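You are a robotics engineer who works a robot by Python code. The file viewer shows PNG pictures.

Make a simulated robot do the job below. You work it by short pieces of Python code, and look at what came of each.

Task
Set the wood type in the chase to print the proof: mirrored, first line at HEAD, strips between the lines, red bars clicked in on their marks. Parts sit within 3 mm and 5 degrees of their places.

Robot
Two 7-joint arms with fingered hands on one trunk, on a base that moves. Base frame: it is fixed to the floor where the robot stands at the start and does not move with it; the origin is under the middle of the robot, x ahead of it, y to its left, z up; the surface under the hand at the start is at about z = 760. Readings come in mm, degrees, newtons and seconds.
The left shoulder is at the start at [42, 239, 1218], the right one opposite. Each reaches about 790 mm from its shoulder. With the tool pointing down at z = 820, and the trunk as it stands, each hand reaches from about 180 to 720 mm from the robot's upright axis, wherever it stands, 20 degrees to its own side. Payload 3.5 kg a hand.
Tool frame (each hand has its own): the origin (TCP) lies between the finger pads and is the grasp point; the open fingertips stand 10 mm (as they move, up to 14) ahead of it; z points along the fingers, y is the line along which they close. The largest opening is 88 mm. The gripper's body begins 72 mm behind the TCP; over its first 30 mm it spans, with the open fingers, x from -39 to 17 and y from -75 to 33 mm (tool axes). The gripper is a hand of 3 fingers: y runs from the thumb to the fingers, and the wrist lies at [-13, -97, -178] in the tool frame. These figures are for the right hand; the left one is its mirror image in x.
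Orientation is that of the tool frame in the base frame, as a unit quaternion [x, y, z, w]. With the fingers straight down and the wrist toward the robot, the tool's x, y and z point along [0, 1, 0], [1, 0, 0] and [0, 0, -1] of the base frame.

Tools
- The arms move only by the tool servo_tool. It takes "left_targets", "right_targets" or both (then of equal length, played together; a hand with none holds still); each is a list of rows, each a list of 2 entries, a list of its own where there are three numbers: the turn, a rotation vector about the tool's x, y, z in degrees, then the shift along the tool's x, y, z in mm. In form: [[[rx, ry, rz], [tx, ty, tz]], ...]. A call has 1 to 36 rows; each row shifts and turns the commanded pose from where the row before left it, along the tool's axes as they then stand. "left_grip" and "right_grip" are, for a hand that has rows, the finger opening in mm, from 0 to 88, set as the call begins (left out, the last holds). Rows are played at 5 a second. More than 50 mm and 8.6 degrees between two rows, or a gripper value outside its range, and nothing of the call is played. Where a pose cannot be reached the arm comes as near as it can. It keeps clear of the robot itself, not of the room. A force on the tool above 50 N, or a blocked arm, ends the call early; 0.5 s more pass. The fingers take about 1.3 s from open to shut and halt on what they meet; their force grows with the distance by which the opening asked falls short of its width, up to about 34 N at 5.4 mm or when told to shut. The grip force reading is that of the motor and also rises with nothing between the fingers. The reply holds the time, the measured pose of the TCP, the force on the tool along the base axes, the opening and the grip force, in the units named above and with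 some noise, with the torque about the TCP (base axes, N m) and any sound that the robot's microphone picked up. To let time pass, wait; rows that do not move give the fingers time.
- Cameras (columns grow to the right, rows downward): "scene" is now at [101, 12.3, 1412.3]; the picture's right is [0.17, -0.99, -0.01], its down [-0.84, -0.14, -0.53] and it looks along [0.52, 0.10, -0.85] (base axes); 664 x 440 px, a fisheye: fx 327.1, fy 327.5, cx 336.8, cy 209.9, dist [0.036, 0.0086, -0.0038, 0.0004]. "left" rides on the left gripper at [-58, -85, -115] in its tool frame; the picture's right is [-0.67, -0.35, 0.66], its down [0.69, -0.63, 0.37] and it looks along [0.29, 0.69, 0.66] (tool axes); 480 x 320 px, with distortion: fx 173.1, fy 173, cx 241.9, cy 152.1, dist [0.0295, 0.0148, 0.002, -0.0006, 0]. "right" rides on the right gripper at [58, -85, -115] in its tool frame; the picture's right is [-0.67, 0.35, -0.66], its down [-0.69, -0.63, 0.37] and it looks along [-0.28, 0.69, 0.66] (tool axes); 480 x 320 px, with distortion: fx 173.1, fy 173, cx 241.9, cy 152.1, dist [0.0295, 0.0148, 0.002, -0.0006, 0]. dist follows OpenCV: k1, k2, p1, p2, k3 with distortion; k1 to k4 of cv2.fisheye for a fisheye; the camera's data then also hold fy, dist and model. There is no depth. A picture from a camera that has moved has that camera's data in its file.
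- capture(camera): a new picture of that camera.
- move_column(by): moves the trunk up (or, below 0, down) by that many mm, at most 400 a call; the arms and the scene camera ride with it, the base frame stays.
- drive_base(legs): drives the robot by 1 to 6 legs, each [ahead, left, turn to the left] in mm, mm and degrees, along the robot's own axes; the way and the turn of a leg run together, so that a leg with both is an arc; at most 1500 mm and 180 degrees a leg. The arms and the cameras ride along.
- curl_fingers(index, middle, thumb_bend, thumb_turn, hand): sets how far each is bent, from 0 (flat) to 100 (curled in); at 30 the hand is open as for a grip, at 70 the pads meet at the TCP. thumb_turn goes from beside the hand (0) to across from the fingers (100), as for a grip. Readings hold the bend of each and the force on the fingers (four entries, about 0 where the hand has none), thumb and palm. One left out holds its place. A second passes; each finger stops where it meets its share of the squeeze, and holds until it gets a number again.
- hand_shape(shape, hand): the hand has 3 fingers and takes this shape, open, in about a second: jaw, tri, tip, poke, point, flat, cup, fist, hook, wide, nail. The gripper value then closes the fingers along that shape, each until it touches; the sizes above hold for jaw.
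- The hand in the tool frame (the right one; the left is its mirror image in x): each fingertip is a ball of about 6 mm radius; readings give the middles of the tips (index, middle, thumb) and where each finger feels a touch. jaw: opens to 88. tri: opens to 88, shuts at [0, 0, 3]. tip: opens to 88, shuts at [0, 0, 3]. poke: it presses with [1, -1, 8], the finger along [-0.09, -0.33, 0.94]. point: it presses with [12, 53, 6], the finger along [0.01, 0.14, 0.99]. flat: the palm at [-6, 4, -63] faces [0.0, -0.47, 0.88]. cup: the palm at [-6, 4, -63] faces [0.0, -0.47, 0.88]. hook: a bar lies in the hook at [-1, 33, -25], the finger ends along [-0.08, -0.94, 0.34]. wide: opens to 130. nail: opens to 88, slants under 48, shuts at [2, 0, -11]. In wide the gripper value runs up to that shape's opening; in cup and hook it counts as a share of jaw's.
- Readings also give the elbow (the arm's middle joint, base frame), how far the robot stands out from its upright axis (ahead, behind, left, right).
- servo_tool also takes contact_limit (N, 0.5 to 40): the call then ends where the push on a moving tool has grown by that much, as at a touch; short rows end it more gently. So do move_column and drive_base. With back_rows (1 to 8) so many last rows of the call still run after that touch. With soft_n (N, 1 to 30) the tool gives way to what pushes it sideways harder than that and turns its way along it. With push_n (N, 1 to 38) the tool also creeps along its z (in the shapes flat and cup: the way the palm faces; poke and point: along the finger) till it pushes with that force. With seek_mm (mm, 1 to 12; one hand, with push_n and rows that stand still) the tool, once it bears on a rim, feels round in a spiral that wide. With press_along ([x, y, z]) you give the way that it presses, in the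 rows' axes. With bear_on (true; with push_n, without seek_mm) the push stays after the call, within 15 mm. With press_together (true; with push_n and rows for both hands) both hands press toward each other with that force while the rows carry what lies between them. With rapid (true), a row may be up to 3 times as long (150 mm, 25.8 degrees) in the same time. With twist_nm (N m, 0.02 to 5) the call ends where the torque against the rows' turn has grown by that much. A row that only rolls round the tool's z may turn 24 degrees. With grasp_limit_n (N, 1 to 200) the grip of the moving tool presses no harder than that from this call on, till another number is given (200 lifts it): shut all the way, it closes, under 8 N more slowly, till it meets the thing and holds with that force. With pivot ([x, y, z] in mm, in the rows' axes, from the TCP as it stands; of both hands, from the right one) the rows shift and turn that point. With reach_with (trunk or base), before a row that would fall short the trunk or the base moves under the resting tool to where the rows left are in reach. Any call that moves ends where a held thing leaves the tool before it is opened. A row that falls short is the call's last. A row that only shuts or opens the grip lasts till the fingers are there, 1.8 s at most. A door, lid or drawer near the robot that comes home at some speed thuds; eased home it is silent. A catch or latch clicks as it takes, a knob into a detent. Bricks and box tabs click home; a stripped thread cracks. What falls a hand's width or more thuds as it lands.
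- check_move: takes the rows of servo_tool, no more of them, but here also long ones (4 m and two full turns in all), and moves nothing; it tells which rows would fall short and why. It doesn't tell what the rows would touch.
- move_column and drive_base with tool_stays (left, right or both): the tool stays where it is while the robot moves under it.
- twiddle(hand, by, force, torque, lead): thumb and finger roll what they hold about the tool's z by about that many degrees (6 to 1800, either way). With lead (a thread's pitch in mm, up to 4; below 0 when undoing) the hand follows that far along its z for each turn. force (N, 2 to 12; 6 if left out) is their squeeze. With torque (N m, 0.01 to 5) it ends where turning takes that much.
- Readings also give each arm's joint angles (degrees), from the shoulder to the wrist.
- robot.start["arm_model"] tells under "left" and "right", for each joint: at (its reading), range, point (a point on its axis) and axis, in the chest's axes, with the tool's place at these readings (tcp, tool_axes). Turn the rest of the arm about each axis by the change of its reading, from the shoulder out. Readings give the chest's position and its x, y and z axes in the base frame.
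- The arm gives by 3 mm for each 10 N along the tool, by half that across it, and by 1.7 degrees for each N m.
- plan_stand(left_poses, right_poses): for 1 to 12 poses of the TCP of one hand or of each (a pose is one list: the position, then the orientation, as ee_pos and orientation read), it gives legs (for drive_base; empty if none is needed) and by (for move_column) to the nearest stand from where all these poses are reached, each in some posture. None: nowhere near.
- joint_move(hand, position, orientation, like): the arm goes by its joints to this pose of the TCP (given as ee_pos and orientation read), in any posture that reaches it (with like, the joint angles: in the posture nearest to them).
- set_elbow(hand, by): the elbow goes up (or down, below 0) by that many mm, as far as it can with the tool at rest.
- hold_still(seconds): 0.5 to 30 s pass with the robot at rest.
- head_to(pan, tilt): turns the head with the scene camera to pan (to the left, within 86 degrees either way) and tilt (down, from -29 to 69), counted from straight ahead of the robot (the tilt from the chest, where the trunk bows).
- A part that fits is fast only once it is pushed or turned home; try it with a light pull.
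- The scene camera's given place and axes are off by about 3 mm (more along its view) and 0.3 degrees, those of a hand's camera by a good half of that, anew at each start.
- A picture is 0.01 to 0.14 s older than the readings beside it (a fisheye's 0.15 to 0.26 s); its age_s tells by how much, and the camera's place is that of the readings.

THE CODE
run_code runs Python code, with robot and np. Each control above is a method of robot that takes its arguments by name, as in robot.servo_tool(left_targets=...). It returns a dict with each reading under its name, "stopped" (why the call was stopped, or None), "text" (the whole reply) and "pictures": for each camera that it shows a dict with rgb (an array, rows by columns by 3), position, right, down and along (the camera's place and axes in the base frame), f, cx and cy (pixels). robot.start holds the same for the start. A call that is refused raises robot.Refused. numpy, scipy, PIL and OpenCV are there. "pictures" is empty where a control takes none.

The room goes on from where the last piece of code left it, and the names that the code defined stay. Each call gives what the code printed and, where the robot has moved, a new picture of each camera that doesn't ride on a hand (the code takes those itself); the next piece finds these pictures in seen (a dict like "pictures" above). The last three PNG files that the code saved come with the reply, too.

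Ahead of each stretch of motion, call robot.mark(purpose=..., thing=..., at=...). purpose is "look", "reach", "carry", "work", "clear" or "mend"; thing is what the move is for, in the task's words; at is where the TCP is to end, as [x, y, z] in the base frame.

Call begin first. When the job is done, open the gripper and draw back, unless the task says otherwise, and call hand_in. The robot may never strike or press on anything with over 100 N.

Request:
begin()

```text
The code runs in /workdir/runs/start0.
time: 0.0
left_ee_pos: [430.4, 260.4, 1020.0]
left_orientation: [0.707, 0.707, -0.001, -0.001]
left_ft_force: [-0.5, 0.4, -0.3]
left_torque: [0.0, 0.02, 0.04]
left_finger_gap: 88.0
left_grasp_force: 0.0
left_shape: jaw
left_bend: [30.0, 30.0, 30.0, 97.0]
left_finger forces: [0.0, 0.0, 0.1, 0.0, 0.1, 0.0]
left_fingertips: [[-5.2, 48.1, 2.7], [9.3, 49.7, 2.5], [-0.1, -49.9, 0.8]]
left_joint angles: [32.2, -8.2, 22.1, 132.2, 65.6, -163.8, 55.2]
left_elbow: [196.8, 189.1, 959.3]
right_ee_pos: [461.3, -66.4, 1051.4]
right_orientation: [0.708, 0.706, -0.001, -0.001]
right_ft_force: [0.1, -0.1, 0.4]
right_torque: [0.0, 0.0, 0.01]
right_finger_gap: 87.5
right_grasp_force: 0.1
right_shape: jaw
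right_bend: [30.0, 30.0, 30.0, 97.0]
right_finger forces: [0.0, 0.0, 0.0, 0.0, 0.0, 0.0]
right_fingertips: [[5.4, 48.8, 1.3], [-9.4, 49.8, 2.8], [-0.5, -50.6, 1.6]]
right_joint angles: [92.5, 49.5, -80.1, 119.1, 86.8, -98.6, 123.9]
right_elbow: [328.1, -361.3, 1272.8]
trunk travel left (down, up): [-293.0, 161.0]
robot x, y, heading: [-1.0, -0.3, 0.1]
stands out: [527.0, 230.0, 329.0, 422.0]
chest position: [-5.8, -1.1, 1217.3]
chest axes: [[0.9973, 0.0, -0.0731], [0.0, 1.0, 0.0001], [0.0731, -0.0001, 0.9973]]
head pan, tilt: [9.8, 54.1]
at 0 s; pictures: scene
```

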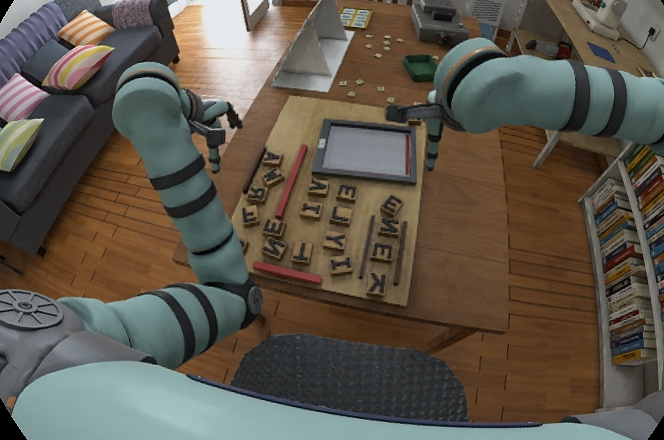

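```python
from PIL import Image
import cv2, json
print(robot.start.keys())
print(robot.start['pictures'].keys())
s=robot.capture(camera='scene')
print(s.keys())
p=s['pictures']['scene']
print({k:v for k,v in p.items() if k!='rgb'})
im=Image.fromarray(p['rgb'])
im.crop((210,70,470,330)).resize((1300,1300),Image.LANCZOS).save('a.png')
l=robot.capture(camera='left')['pictures']['left']
r=robot.capture(camera='right')['pictures']['right']
print({k:v for k,v in l.items() if k!='rgb'})
Image.fromarray(l['rgb']).resize((1440,960),Image.LANCZOS).save('l.png')
Image.fromarray(r['rgb']).resize((1440,960),Image.LANCZOS).save('r.png')
print(robot.start['arm_model'])
```

```text
dict_keys(['stopped', 'text', 'time', 'left_ee_pos', 'left_orientation', 'left_ft_force', 'left_torque', 'left_finger_gap', 'left_grasp_force', 'left_shape', 'left_bend', 'left_finger forces', 'left_fingertips', 'left_joint angles', 'left_elbow', 'right_ee_pos', 'right_orientation', 'right_ft_force', 'right_torque', 'right_finger_gap', 'right_grasp_force', 'right_shape', 'right_bend', 'right_finger forces', 'right_fingertips', 'right_joint angles', 'right_elbow', 'trunk travel left (down, up)', 'robot x, y, heading', 'stands out', 'chest position', 'chest axes', 'head pan, tilt', 'pictures', 'arm_model'])
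dict_keys(['scene', 'right', 'left'])
dict_keys(['stopped', 'text', 'taken', 'pictures'])
{'position': array([ 101. ,   12.3, 1412.3]), 'right': array([ 0.169 , -0.9855, -0.0125]), 'down': array([-0.8392, -0.1373, -0.5262]), 'along': array([ 0.5169,  0.0994, -0.8502]), 'f': 327.1, 'cx': 336.8, 'cy': 209.9, 'fy': 327.5, 'dist': array([ 0.036 ,  0.0086, -0.0038,  0.0004]), 'model': 'fisheye', 'age_s': 0.162}
{'position': array([ 344.7,  202.5, 1136.2]), 'right': array([-0.3505, -0.6698, -0.6547]), 'down': array([-0.6295,  0.686 , -0.3647]), 'along': array([ 0.6935,  0.2843, -0.6621]), 'f': 173.1, 'cx': 241.9, 'cy': 152.1, 'fy': 173.0, 'dist': array([ 0.0295,  0.0148,  0.002 , -0.0006,  0.    ]), 'model': 'radial', 'age_s': 0.02}
{'left': {'at': [32.25, -8.22, 22.14, 132.22, 65.61, -163.79, 55.17], 'range': [[-66.0, 170.0], [-23.0, 147.0], [-147.0, 147.0], [2.0, 144.0], [-164.0, 164.0], [-164.0, 164.0], [-172.0, 172.0]], 'point': [[36.8, 173.1, 1.0], [47.4, 239.6, 4.0], [91.1, 222.9, -73.3], [218.3, 190.5, -240.8], [274.6, 217.0, -167.8], [336.4, 272.7, 7.9], [372.6, 272.7, -33.4]], 'axis': [[0.0008, -0.9554, -0.2955], [0.8444, -0.1577, 0.5119], [-0.4842, 0.1842, 0.8554], [0.106, -0.958, 0.2663], [-0.3179, -0.2864, -0.9038], [-0.8641, -0.4946, -0.0927], [-0.6594, -0.0001, 0.7518]], 'slides': [False, False, False, False, False, False, False], 'tcp': [446.2, 260.0, -162.2], 'tool_axes': [[0.0, 1.0, 0.0001], [0.9972, 0.0, 0.0742], [0.0742, 0.0001, -0.9972]]}, 'right': {'at': [92.54, 49.47, -80.09, 119.1, 86.78, -98.63, 123.93], 'range': [[-66.0, 170.0], [-23.0, 147.0], [-147.0, 147.0], [2.0, 144.0], [-164.0, 164.0], [-164.0, 164.0], [-172.0, 172.0]], 'point': [[36.8, -172.9, 1.0], [56.6, -234.2, 21.0], [132.9, -279.3, 38.7], [325.8, -359.8, 78.3], [358.2, -270.0, 69.0], [366.4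, -77.9, 40.6], [402.7, -77.9, -0.7]], 'axis': [[-0.0008, -0.9553, 0.2956], [0.0468, -0.2953, -0.9543], [0.8441, -0.4991, 0.1958], [-0.138, 0.1507, 0.9789], [0.0422, 0.9884, -0.1462], [0.8699, 0.4834, 0.098], [0.6597, 0.0, -0.7516]], 'slides': [False, False, False, False, False, False, False], 'tcp': [476.3, -65.2, -129.5], 'tool_axes': [[-0.0001, 1.0, -0.0001], [0.9972, 0.0001, 0.0745], [0.0745, -0.0001, -0.9972]]}}
at 0 s; pictures: a.png, l.png, r.png
```

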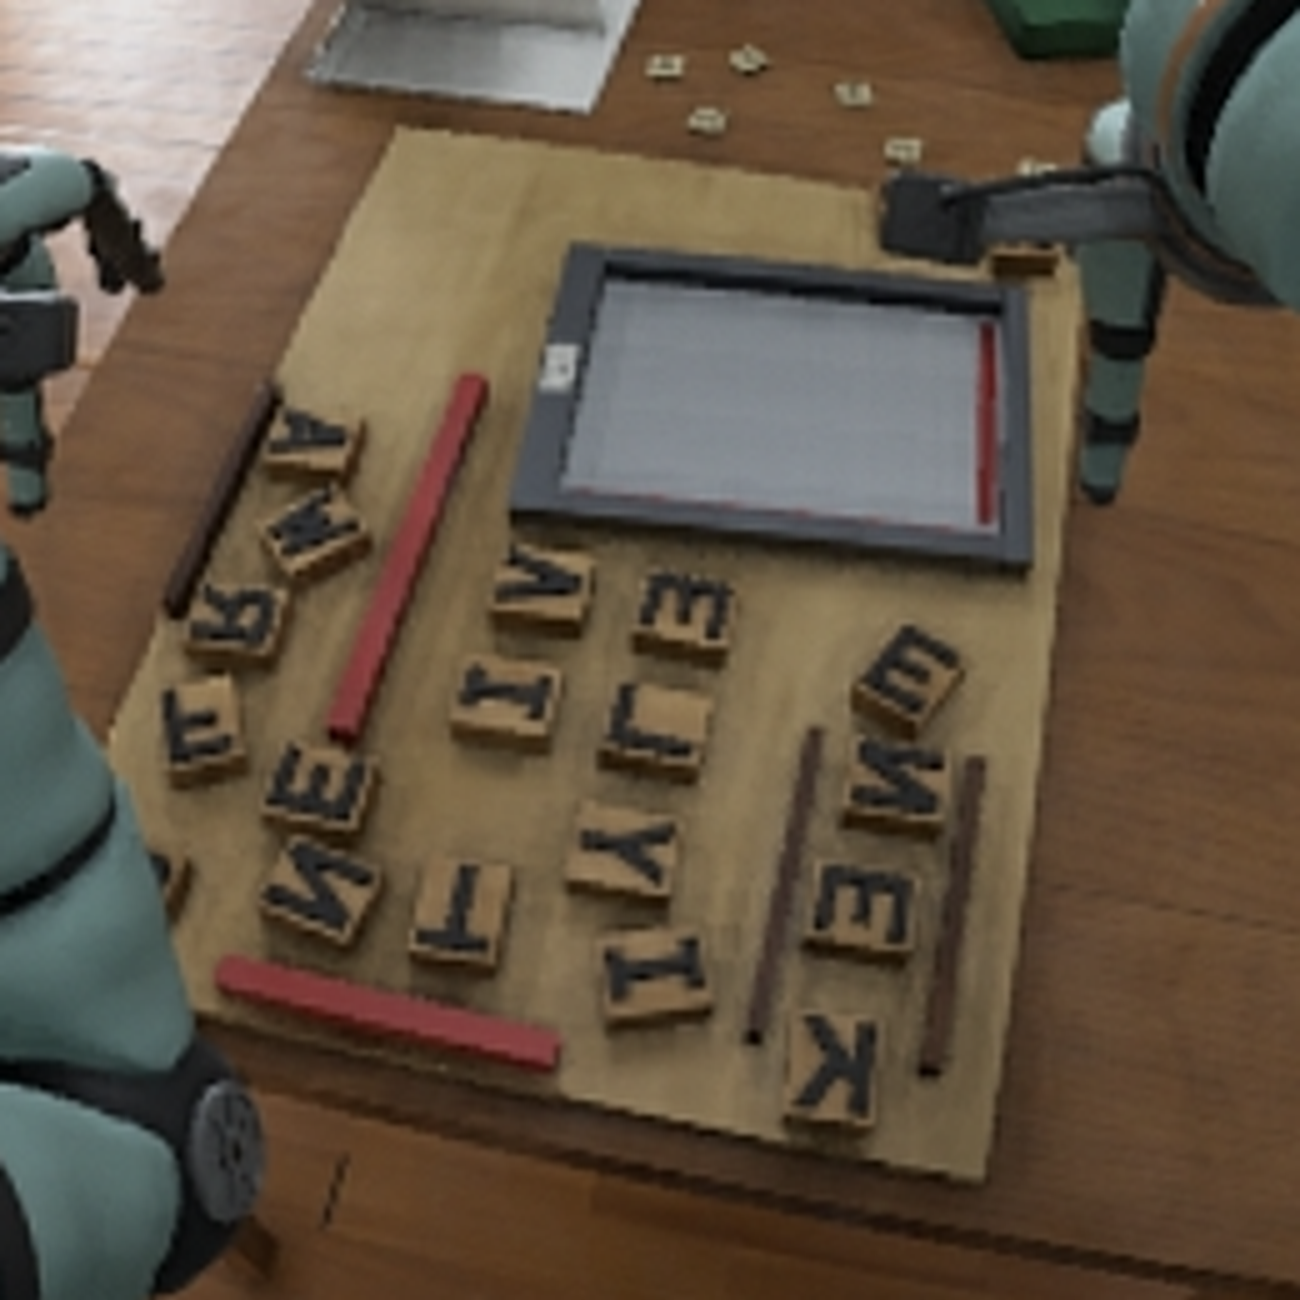

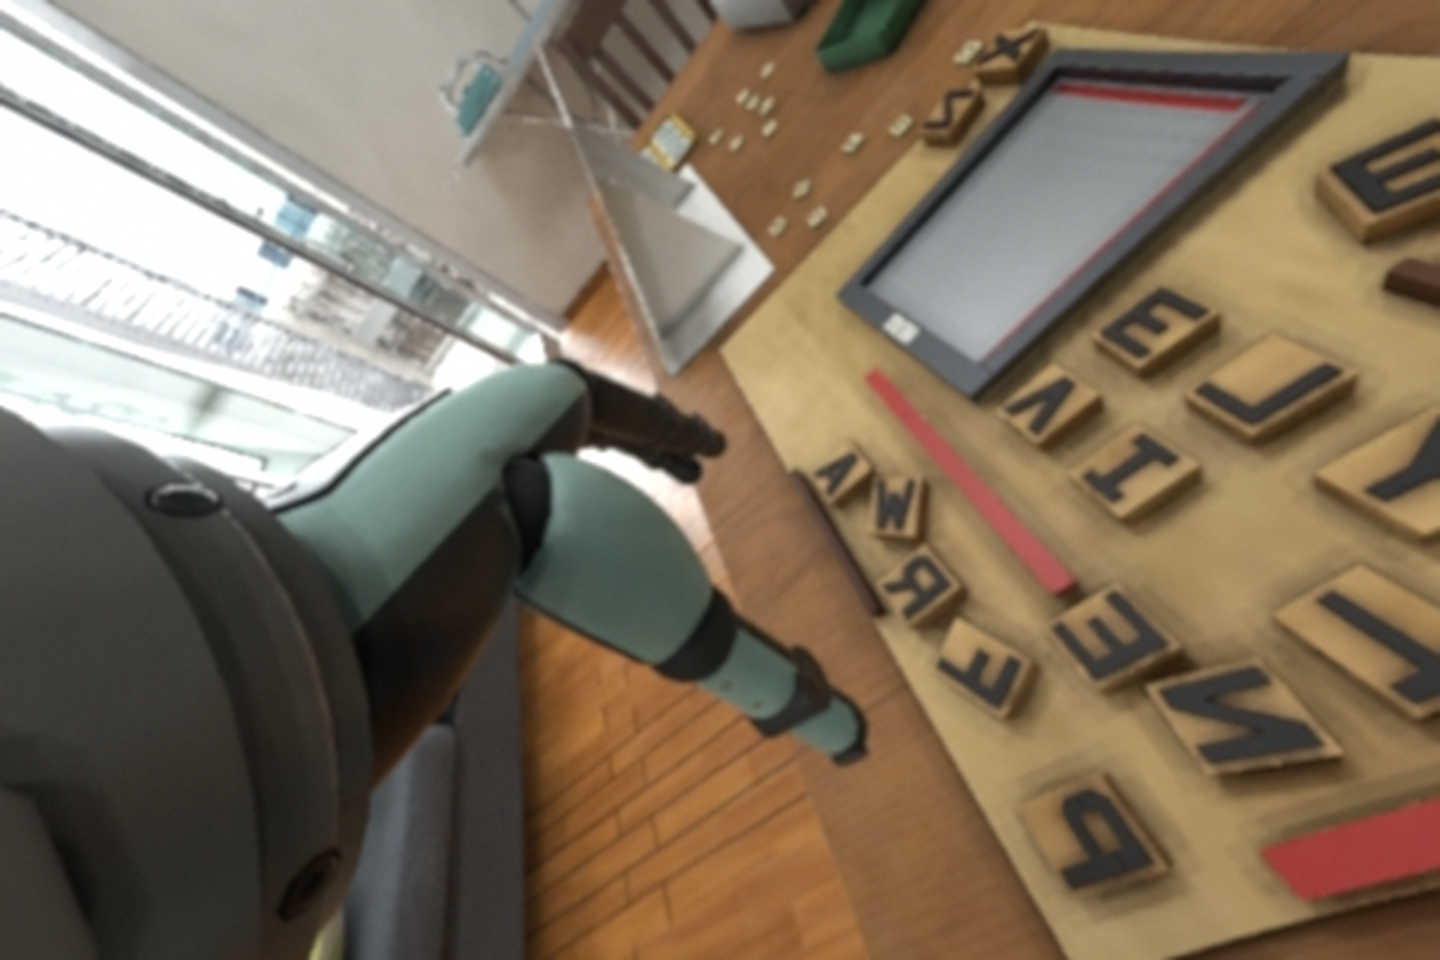

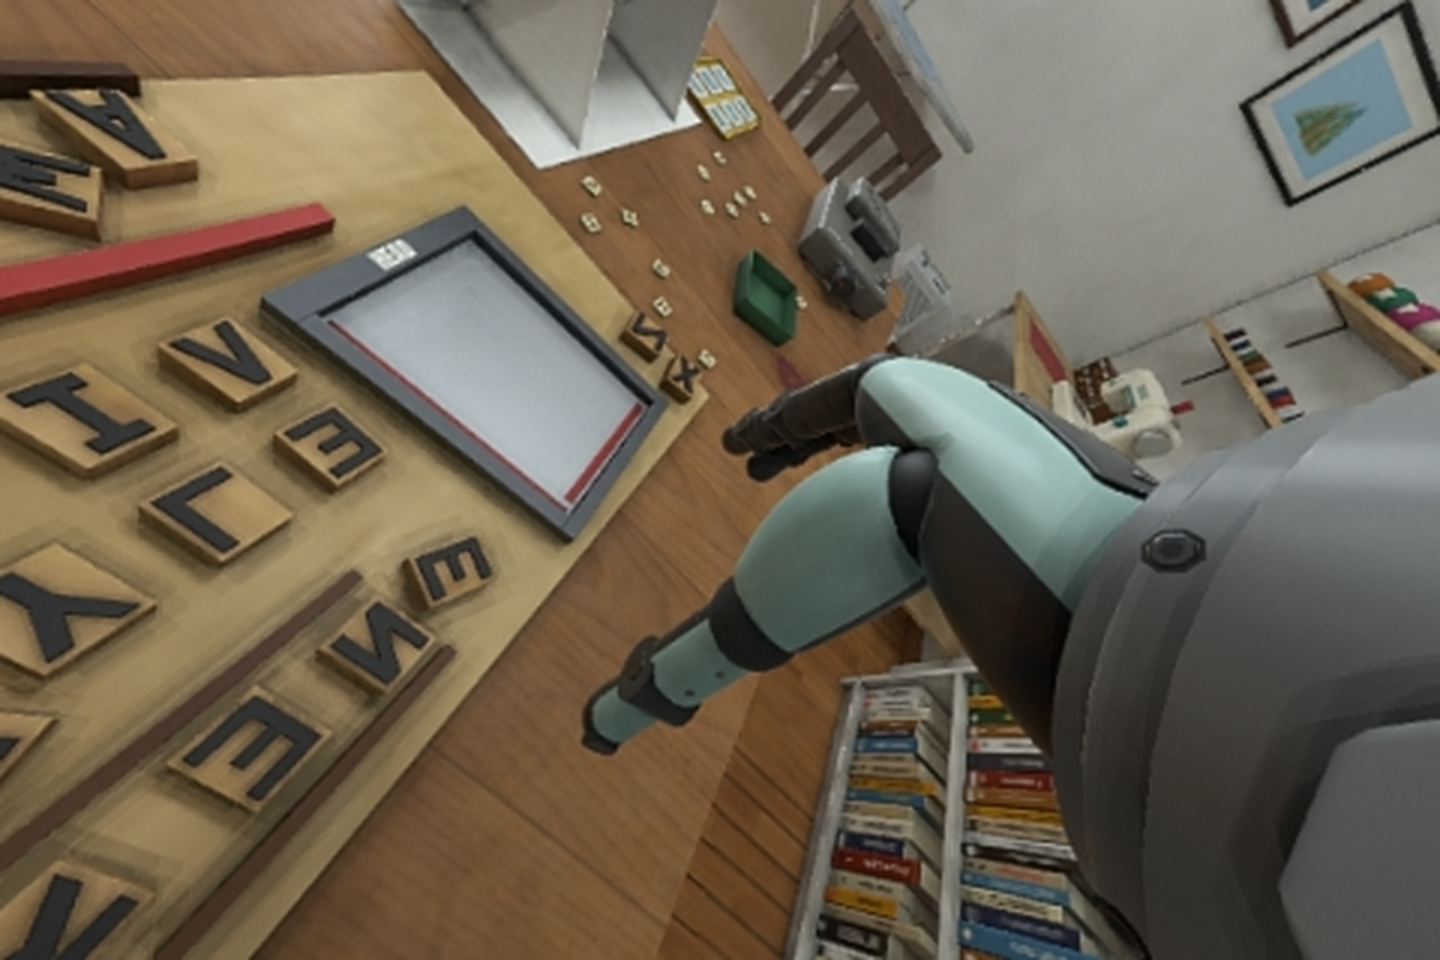

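```python
from scipy.spatial.transform import Rotation as Rot
from PIL import ImageDraw
def proj(p,P):
    P=np.asarray(P,float); sh=P.shape[:-1]; P=P.reshape(-1,3)-p['position']
    X=P@p['right'];Y=P@p['down'];Z=P@p['along']
    d=p['dist']
    if p['model']=='fisheye':
        r=np.hypot(X,Y); th=np.arctan2(r,Z)
        td=th*(1+d[0]*th**2+d[1]*th**4+d[2]*th**6+d[3]*th**8)
        u=td*X/np.maximum(r,1e-9); v=td*Y/np.maximum(r,1e-9)
    else:
        Zs=np.where(Z>1e-3,Z,np.nan)
        x=X/Zs;y=Y/Zs;r2=x*x+y*y
        k=1+d[0]*r2+d[1]*r2**2+d[4]*r2**3
        u=x*k+2*d[2]*x*y+d[3]*(r2+2*x*x); v=y*k+d[2]*(r2+2*y*y)+2*d[3]*x*y
    out=np.stack([u*p['f']+p['cx'],v*p['fy']+p['cy']],-1)
    return out.reshape(sh+(2,))
def ray(p,uv):
    uv=np.asarray(uv,float).reshape(-1,1,2)
    K=np.array([[p['f'],0,p['cx']],[0,p['fy'],p['cy']],[0,0,1]])
    if p['model']=='fisheye':
        n=cv2.fisheye.undistortPoints(uv,K,np.array(p['dist'],float)).reshape(-1,2)
    else:
        n=cv2.undistortPointsIter(uv,K,np.array(p['dist'],float),None,None,(3,100,1e-9)).reshape(-1,2)
    D=n[:,:1]*p['right']+n[:,1:]*p['down']+p['along']
    return D/np.linalg.norm(D,axis=1,keepdims=True)
def onz(p,uv,z):
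    D=ray(p,uv); t=(z-p['position'][2])/D[:,2]
    return p['position']+D*t[:,None]
def tri(obs):
    A=np.zeros((3,3));b=np.zeros(3)
    for p,uv in obs:
        d=ray(p,uv)[0];M=np.eye(3)-np.outer(d,d);A+=M;b+=M@p['position']
    X=np.linalg.solve(A,b)
    return X,[np.round(proj(p,X)-uv,2) for p,uv in obs]
def top(p,z,x0,x1,y0,y1,s=3,grid=50,fn=None):
    # picture up = +x, left = +y
    xs=x1-(np.arange(int((x1-x0)*s))+.5)/s; ys=y1-(np.arange(int((y1-y0)*s))+.5)/s
    XX,YY=np.meshgrid(xs,ys,indexing='ij')
    uv=np.nan_to_num(proj(p,np.stack([XX,YY,np.full_like(XX,z)],-1)),nan=-10).astype(np.float32)
    im=cv2.remap(p['rgb'],uv[...,0],uv[...,1],cv2.INTER_CUBIC)
    if not grid: 
        if fn: Image.fromarray(im).save(fn)
        return im
    I=Image.fromarray(im);d=ImageDraw.Draw(I)
    for x in np.arange(np.ceil(x0/grid)*grid,x1,grid):
        for y in np.arange(np.ceil(y0/grid)*grid,y1,grid):
            u=(y1-y)*s;v=(x1-x)*s
            d.line([(u-4,v),(u+4,v)],fill=(0,255,255));d.line([(u,v-4),(u,v+4)],fill=(0,255,255))
        d.text((2,(x1-x)*s-5),str(int(x)),fill=(255,255,0))
    for y in np.arange(np.ceil(y0/grid)*grid,y1,grid):
        d.text(((y1-y)*s-8,2),str(int(y)),fill=(255,255,0))
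    if fn: I.save(fn)
    return I
S0,L0,R0=p,l,r
top(S0,770,200,1100,-250,450,s=1.6,fn='a.png')
top(L0,770,200,1100,-250,450,s=1.6,fn='l.png')
Image.fromarray(S0['rgb']).crop((230,0,430,130)).resize((1400,910),Image.LANCZOS).save('r.png')
```

```text
at 0 s; pictures: a.png, l.png, r.png
```

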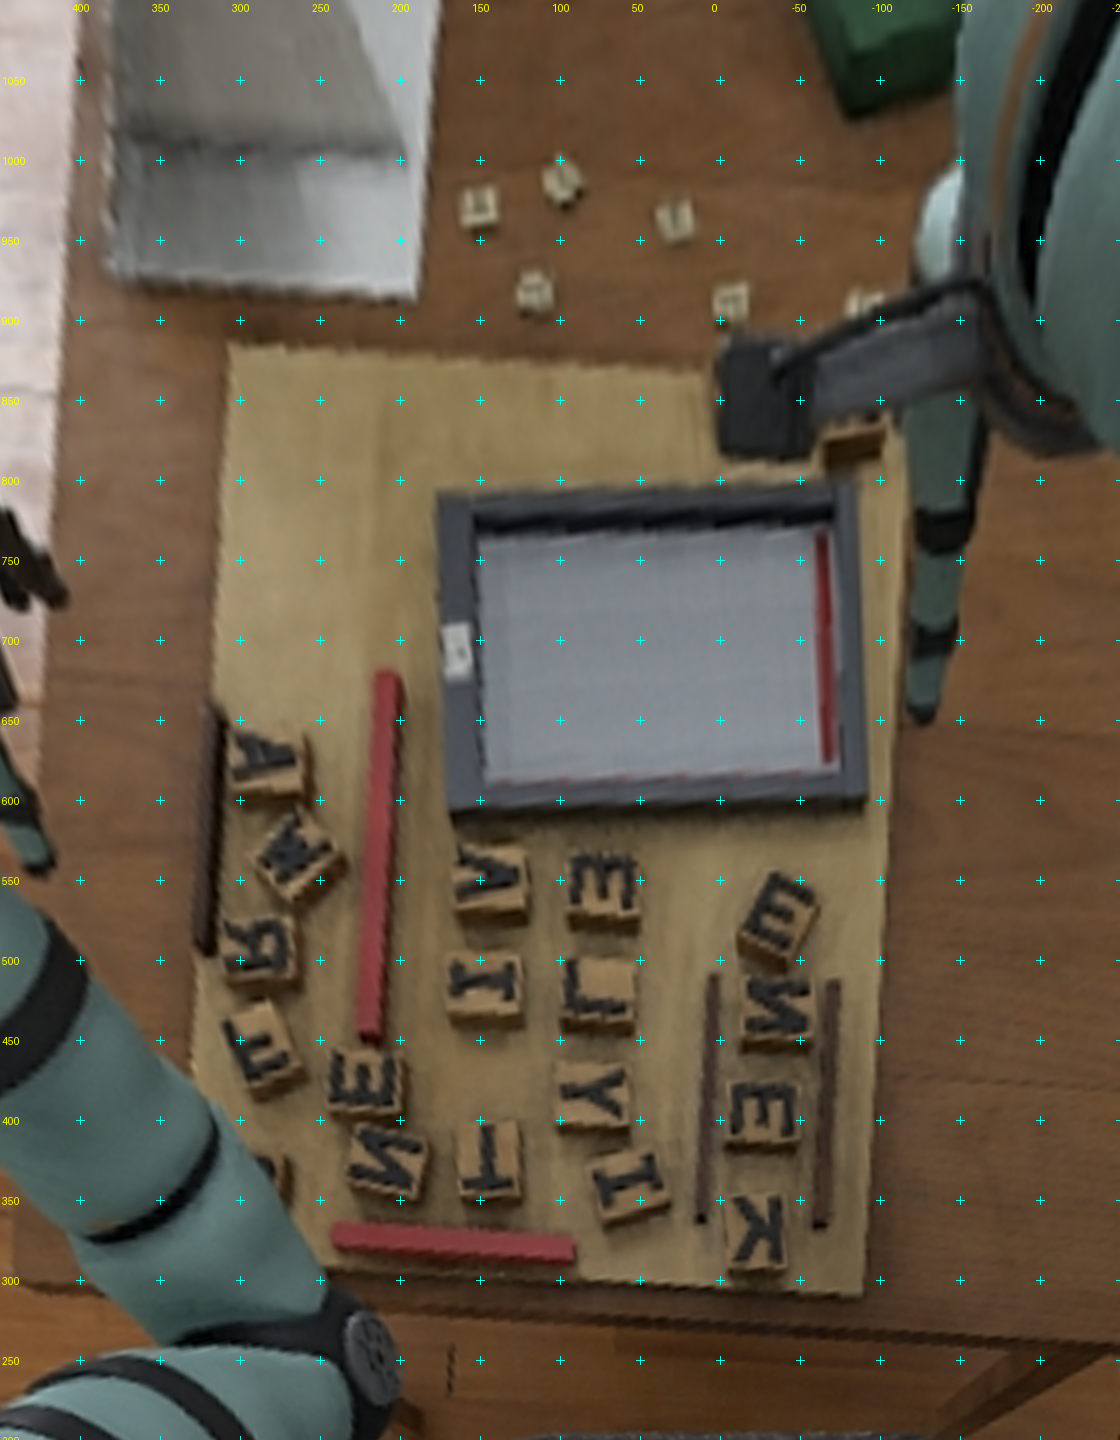

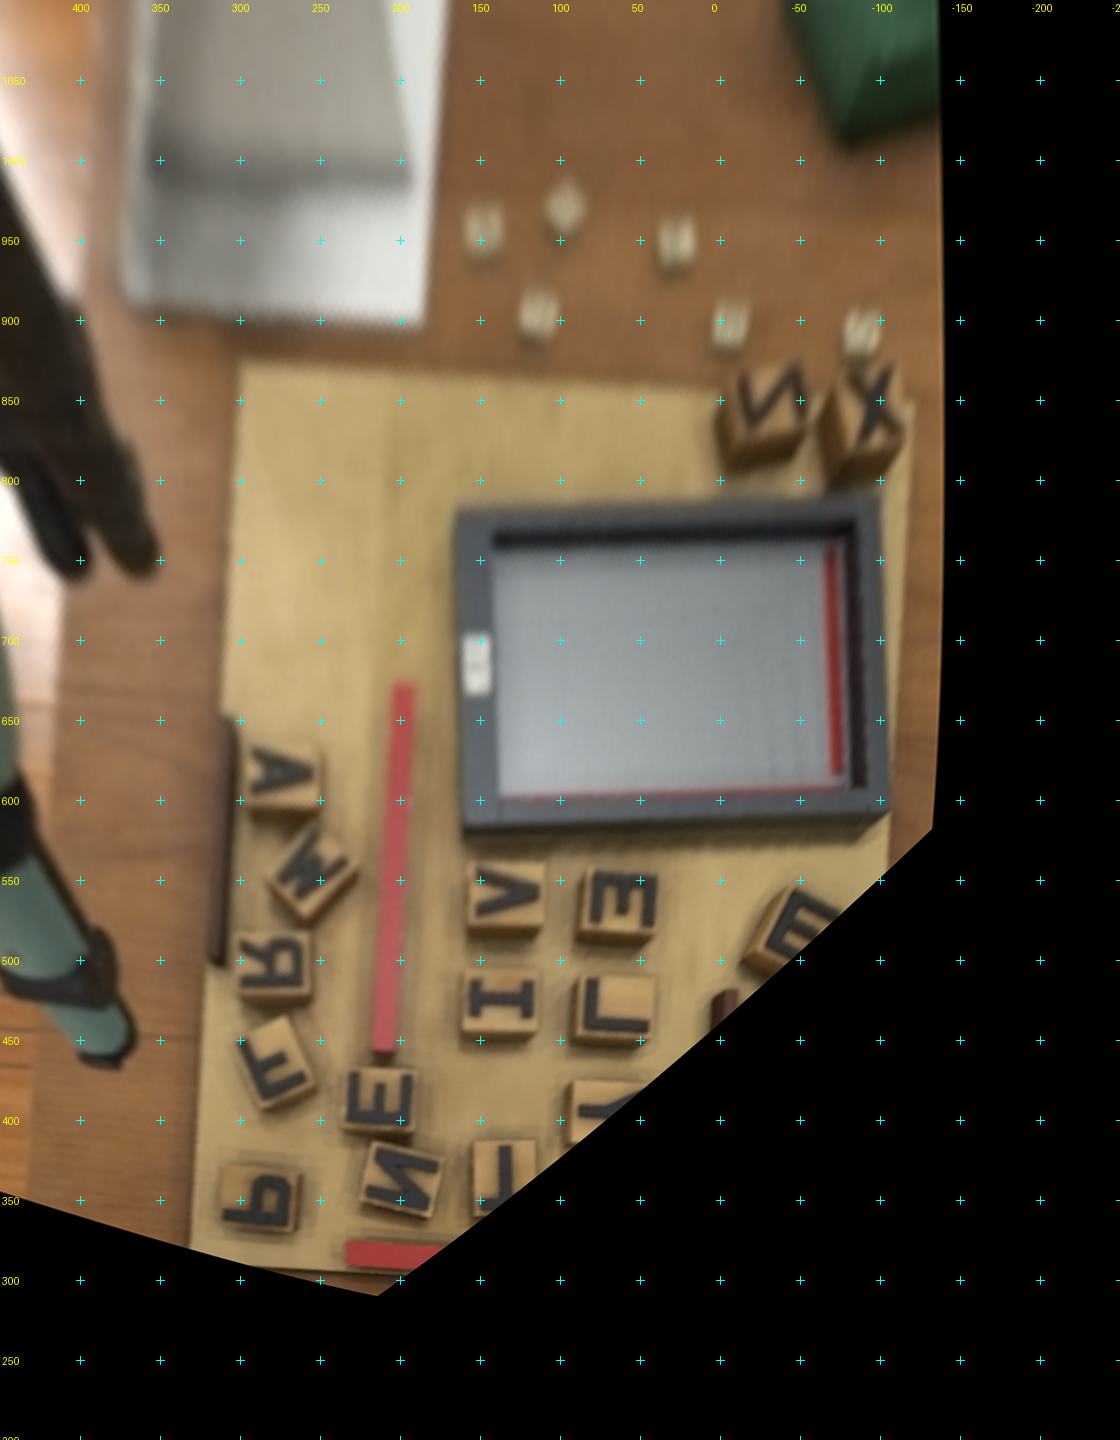

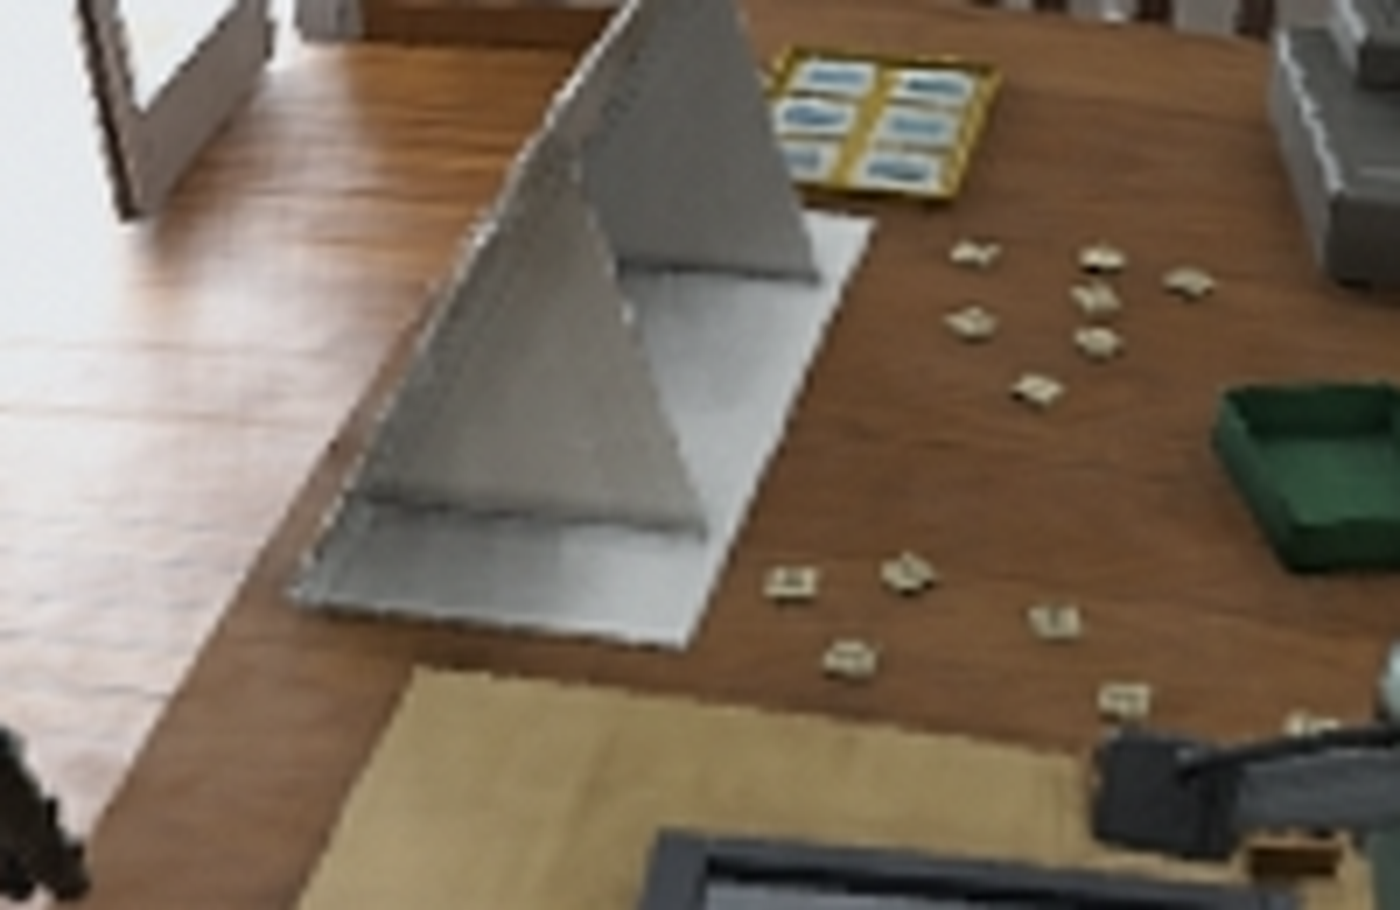

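```python
def grab(cam,n=6):
    ps=[robot.capture(camera=cam)['pictures'][cam] for i in range(n)]
    q=dict(ps[-1]); q['rgb']=np.mean([a['rgb'].astype(float) for a in ps],0).round().astype(np.uint8)
    for k in ['position','right','down','along']: q[k]=np.mean([a[k] for a in ps],0)
    return q
S0,L0,R0=grab('scene'),grab('left'),grab('right')
top(S0,0,-400,2400,-1000,1800,s=0.45,grid=200,fn='a.png')
top(L0,0,-400,2400,-1000,1800,s=0.45,grid=200,fn='l.png')
top(R0,775,280,900,-150,350,s=2.2,fn='r.png')
```

```text
at 0 s; pictures: a.png, l.png, r.png
```

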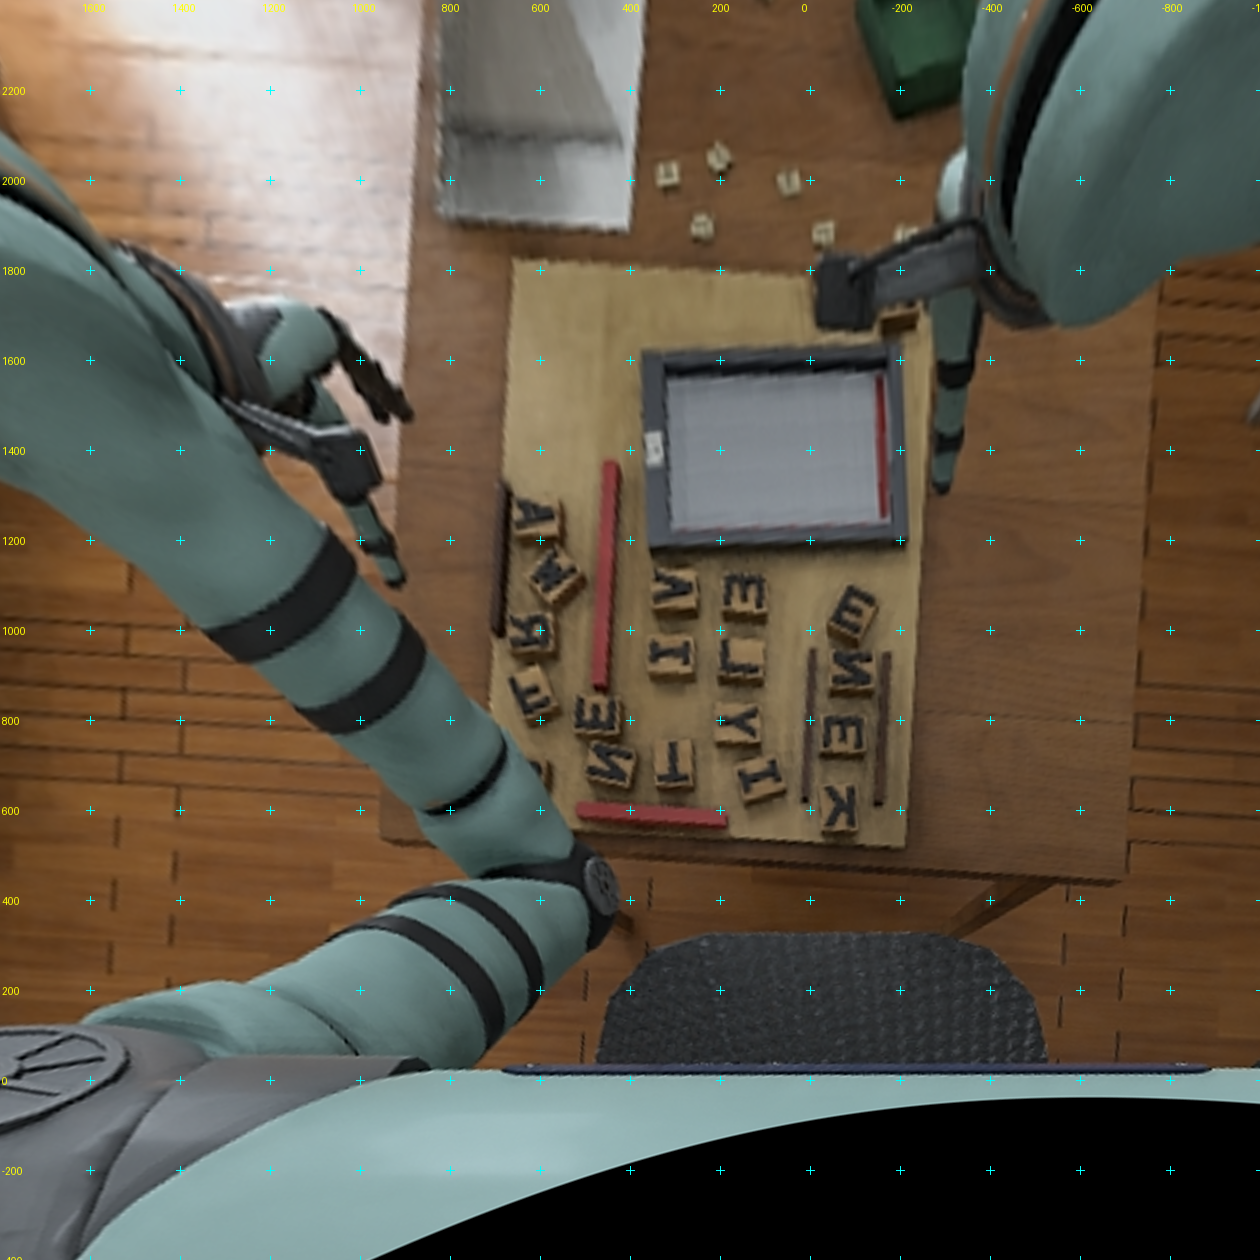

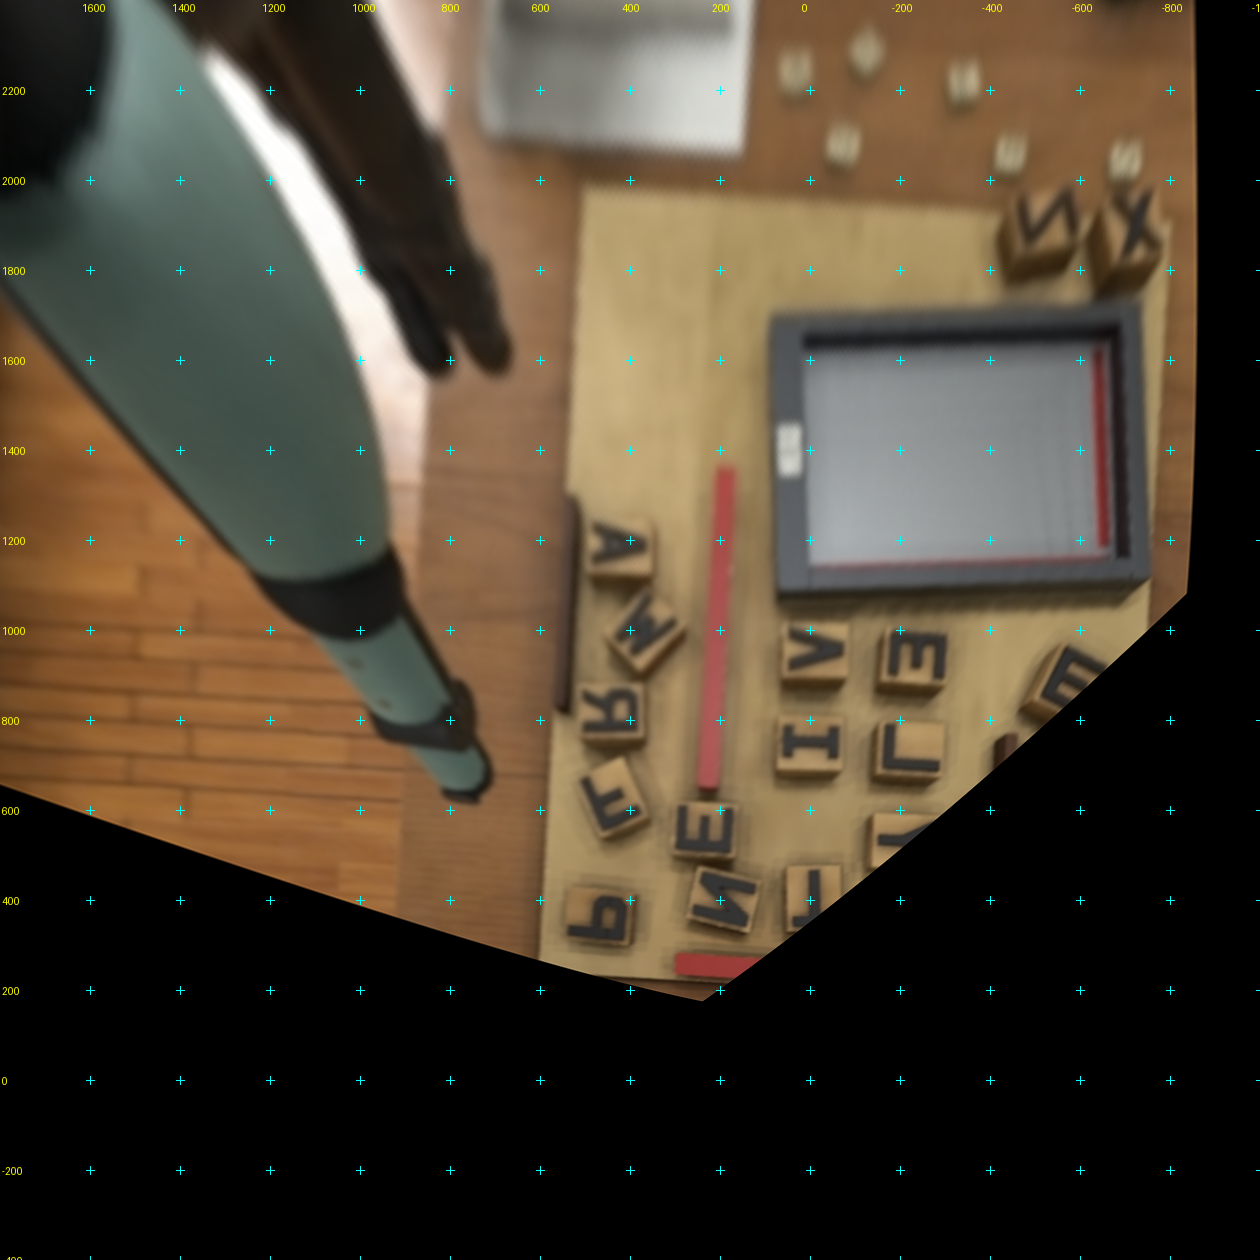

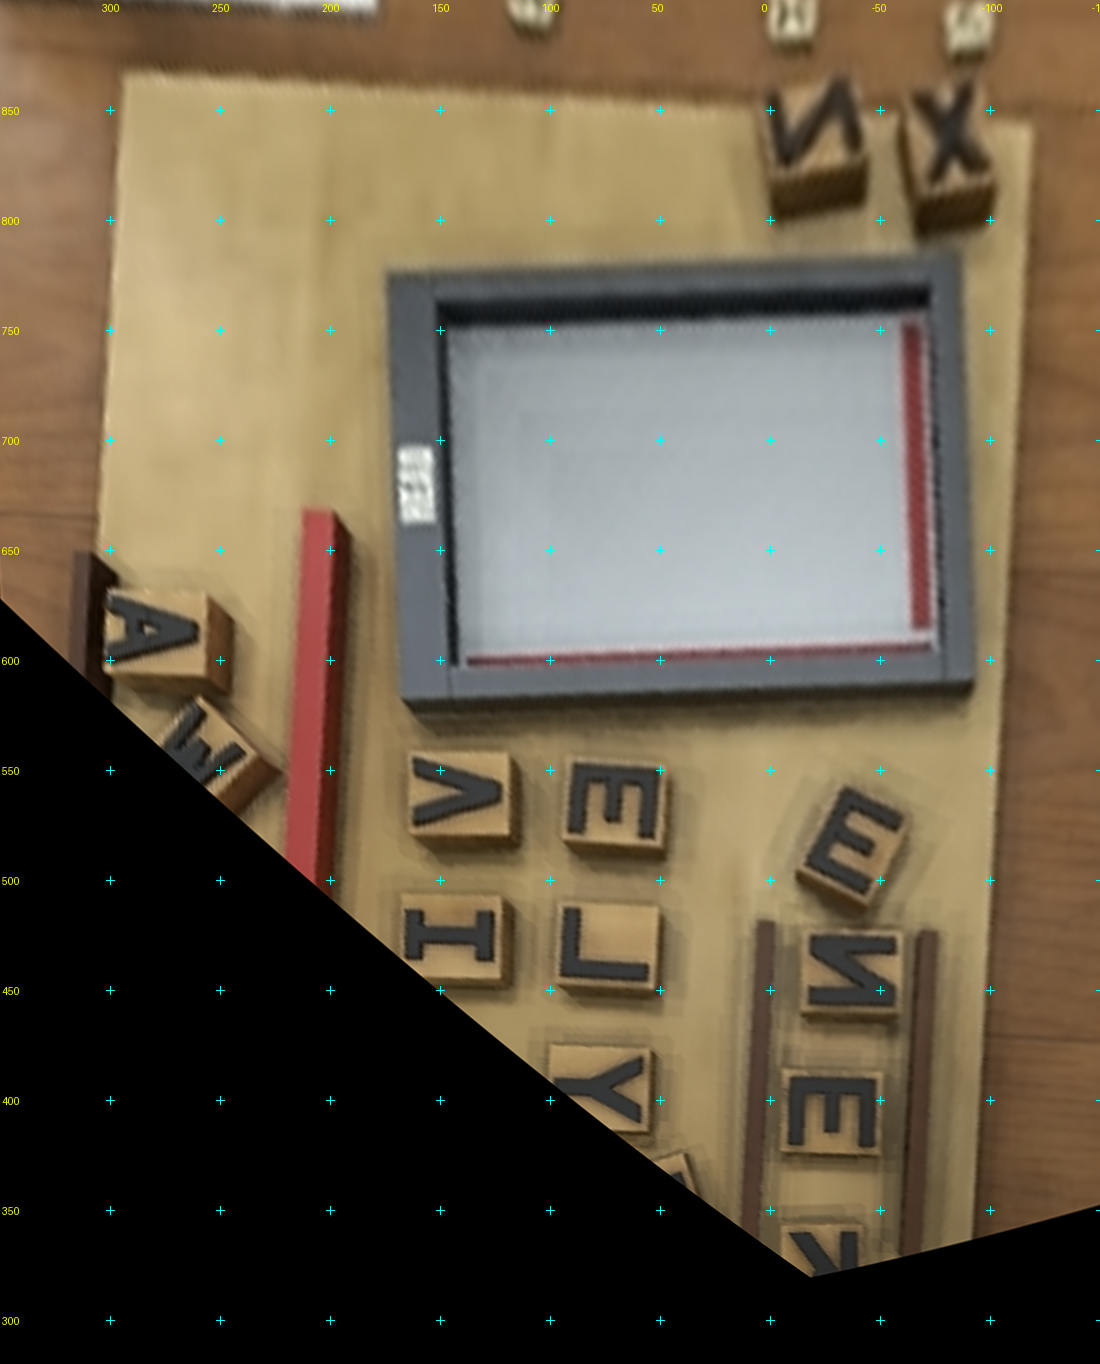

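```python
def crop(p,u0,v0,u1,v1,k,fn,step=10):
    im=cv2.resize(p['rgb'][v0:v1,u0:u1],None,fx=k,fy=k,interpolation=cv2.INTER_CUBIC)
    I=Image.fromarray(im);d=ImageDraw.Draw(I)
    for u in range((u0//step+1)*step,u1,step):
        x=(u-u0+.5)*k; d.line([(x,0),(x,6)],fill=(0,255,255)); d.text((x-8,8),str(u),fill=(255,255,0))
    for v in range((v0//step+1)*step,v1,step):
        y=(v-v0+.5)*k; d.line([(0,y),(6,y)],fill=(0,255,255)); d.text((8,y-5),str(v),fill=(255,255,0))
    I.save(fn)
crop(R0,0,10,130,130,10,'a.png')
crop(R0,80,60,240,210,8,'r.png')
crop(L0,340,0,480,150,9,'l.png')
```

```text
at 0 s; pictures: a.png, r.png, l.png
```

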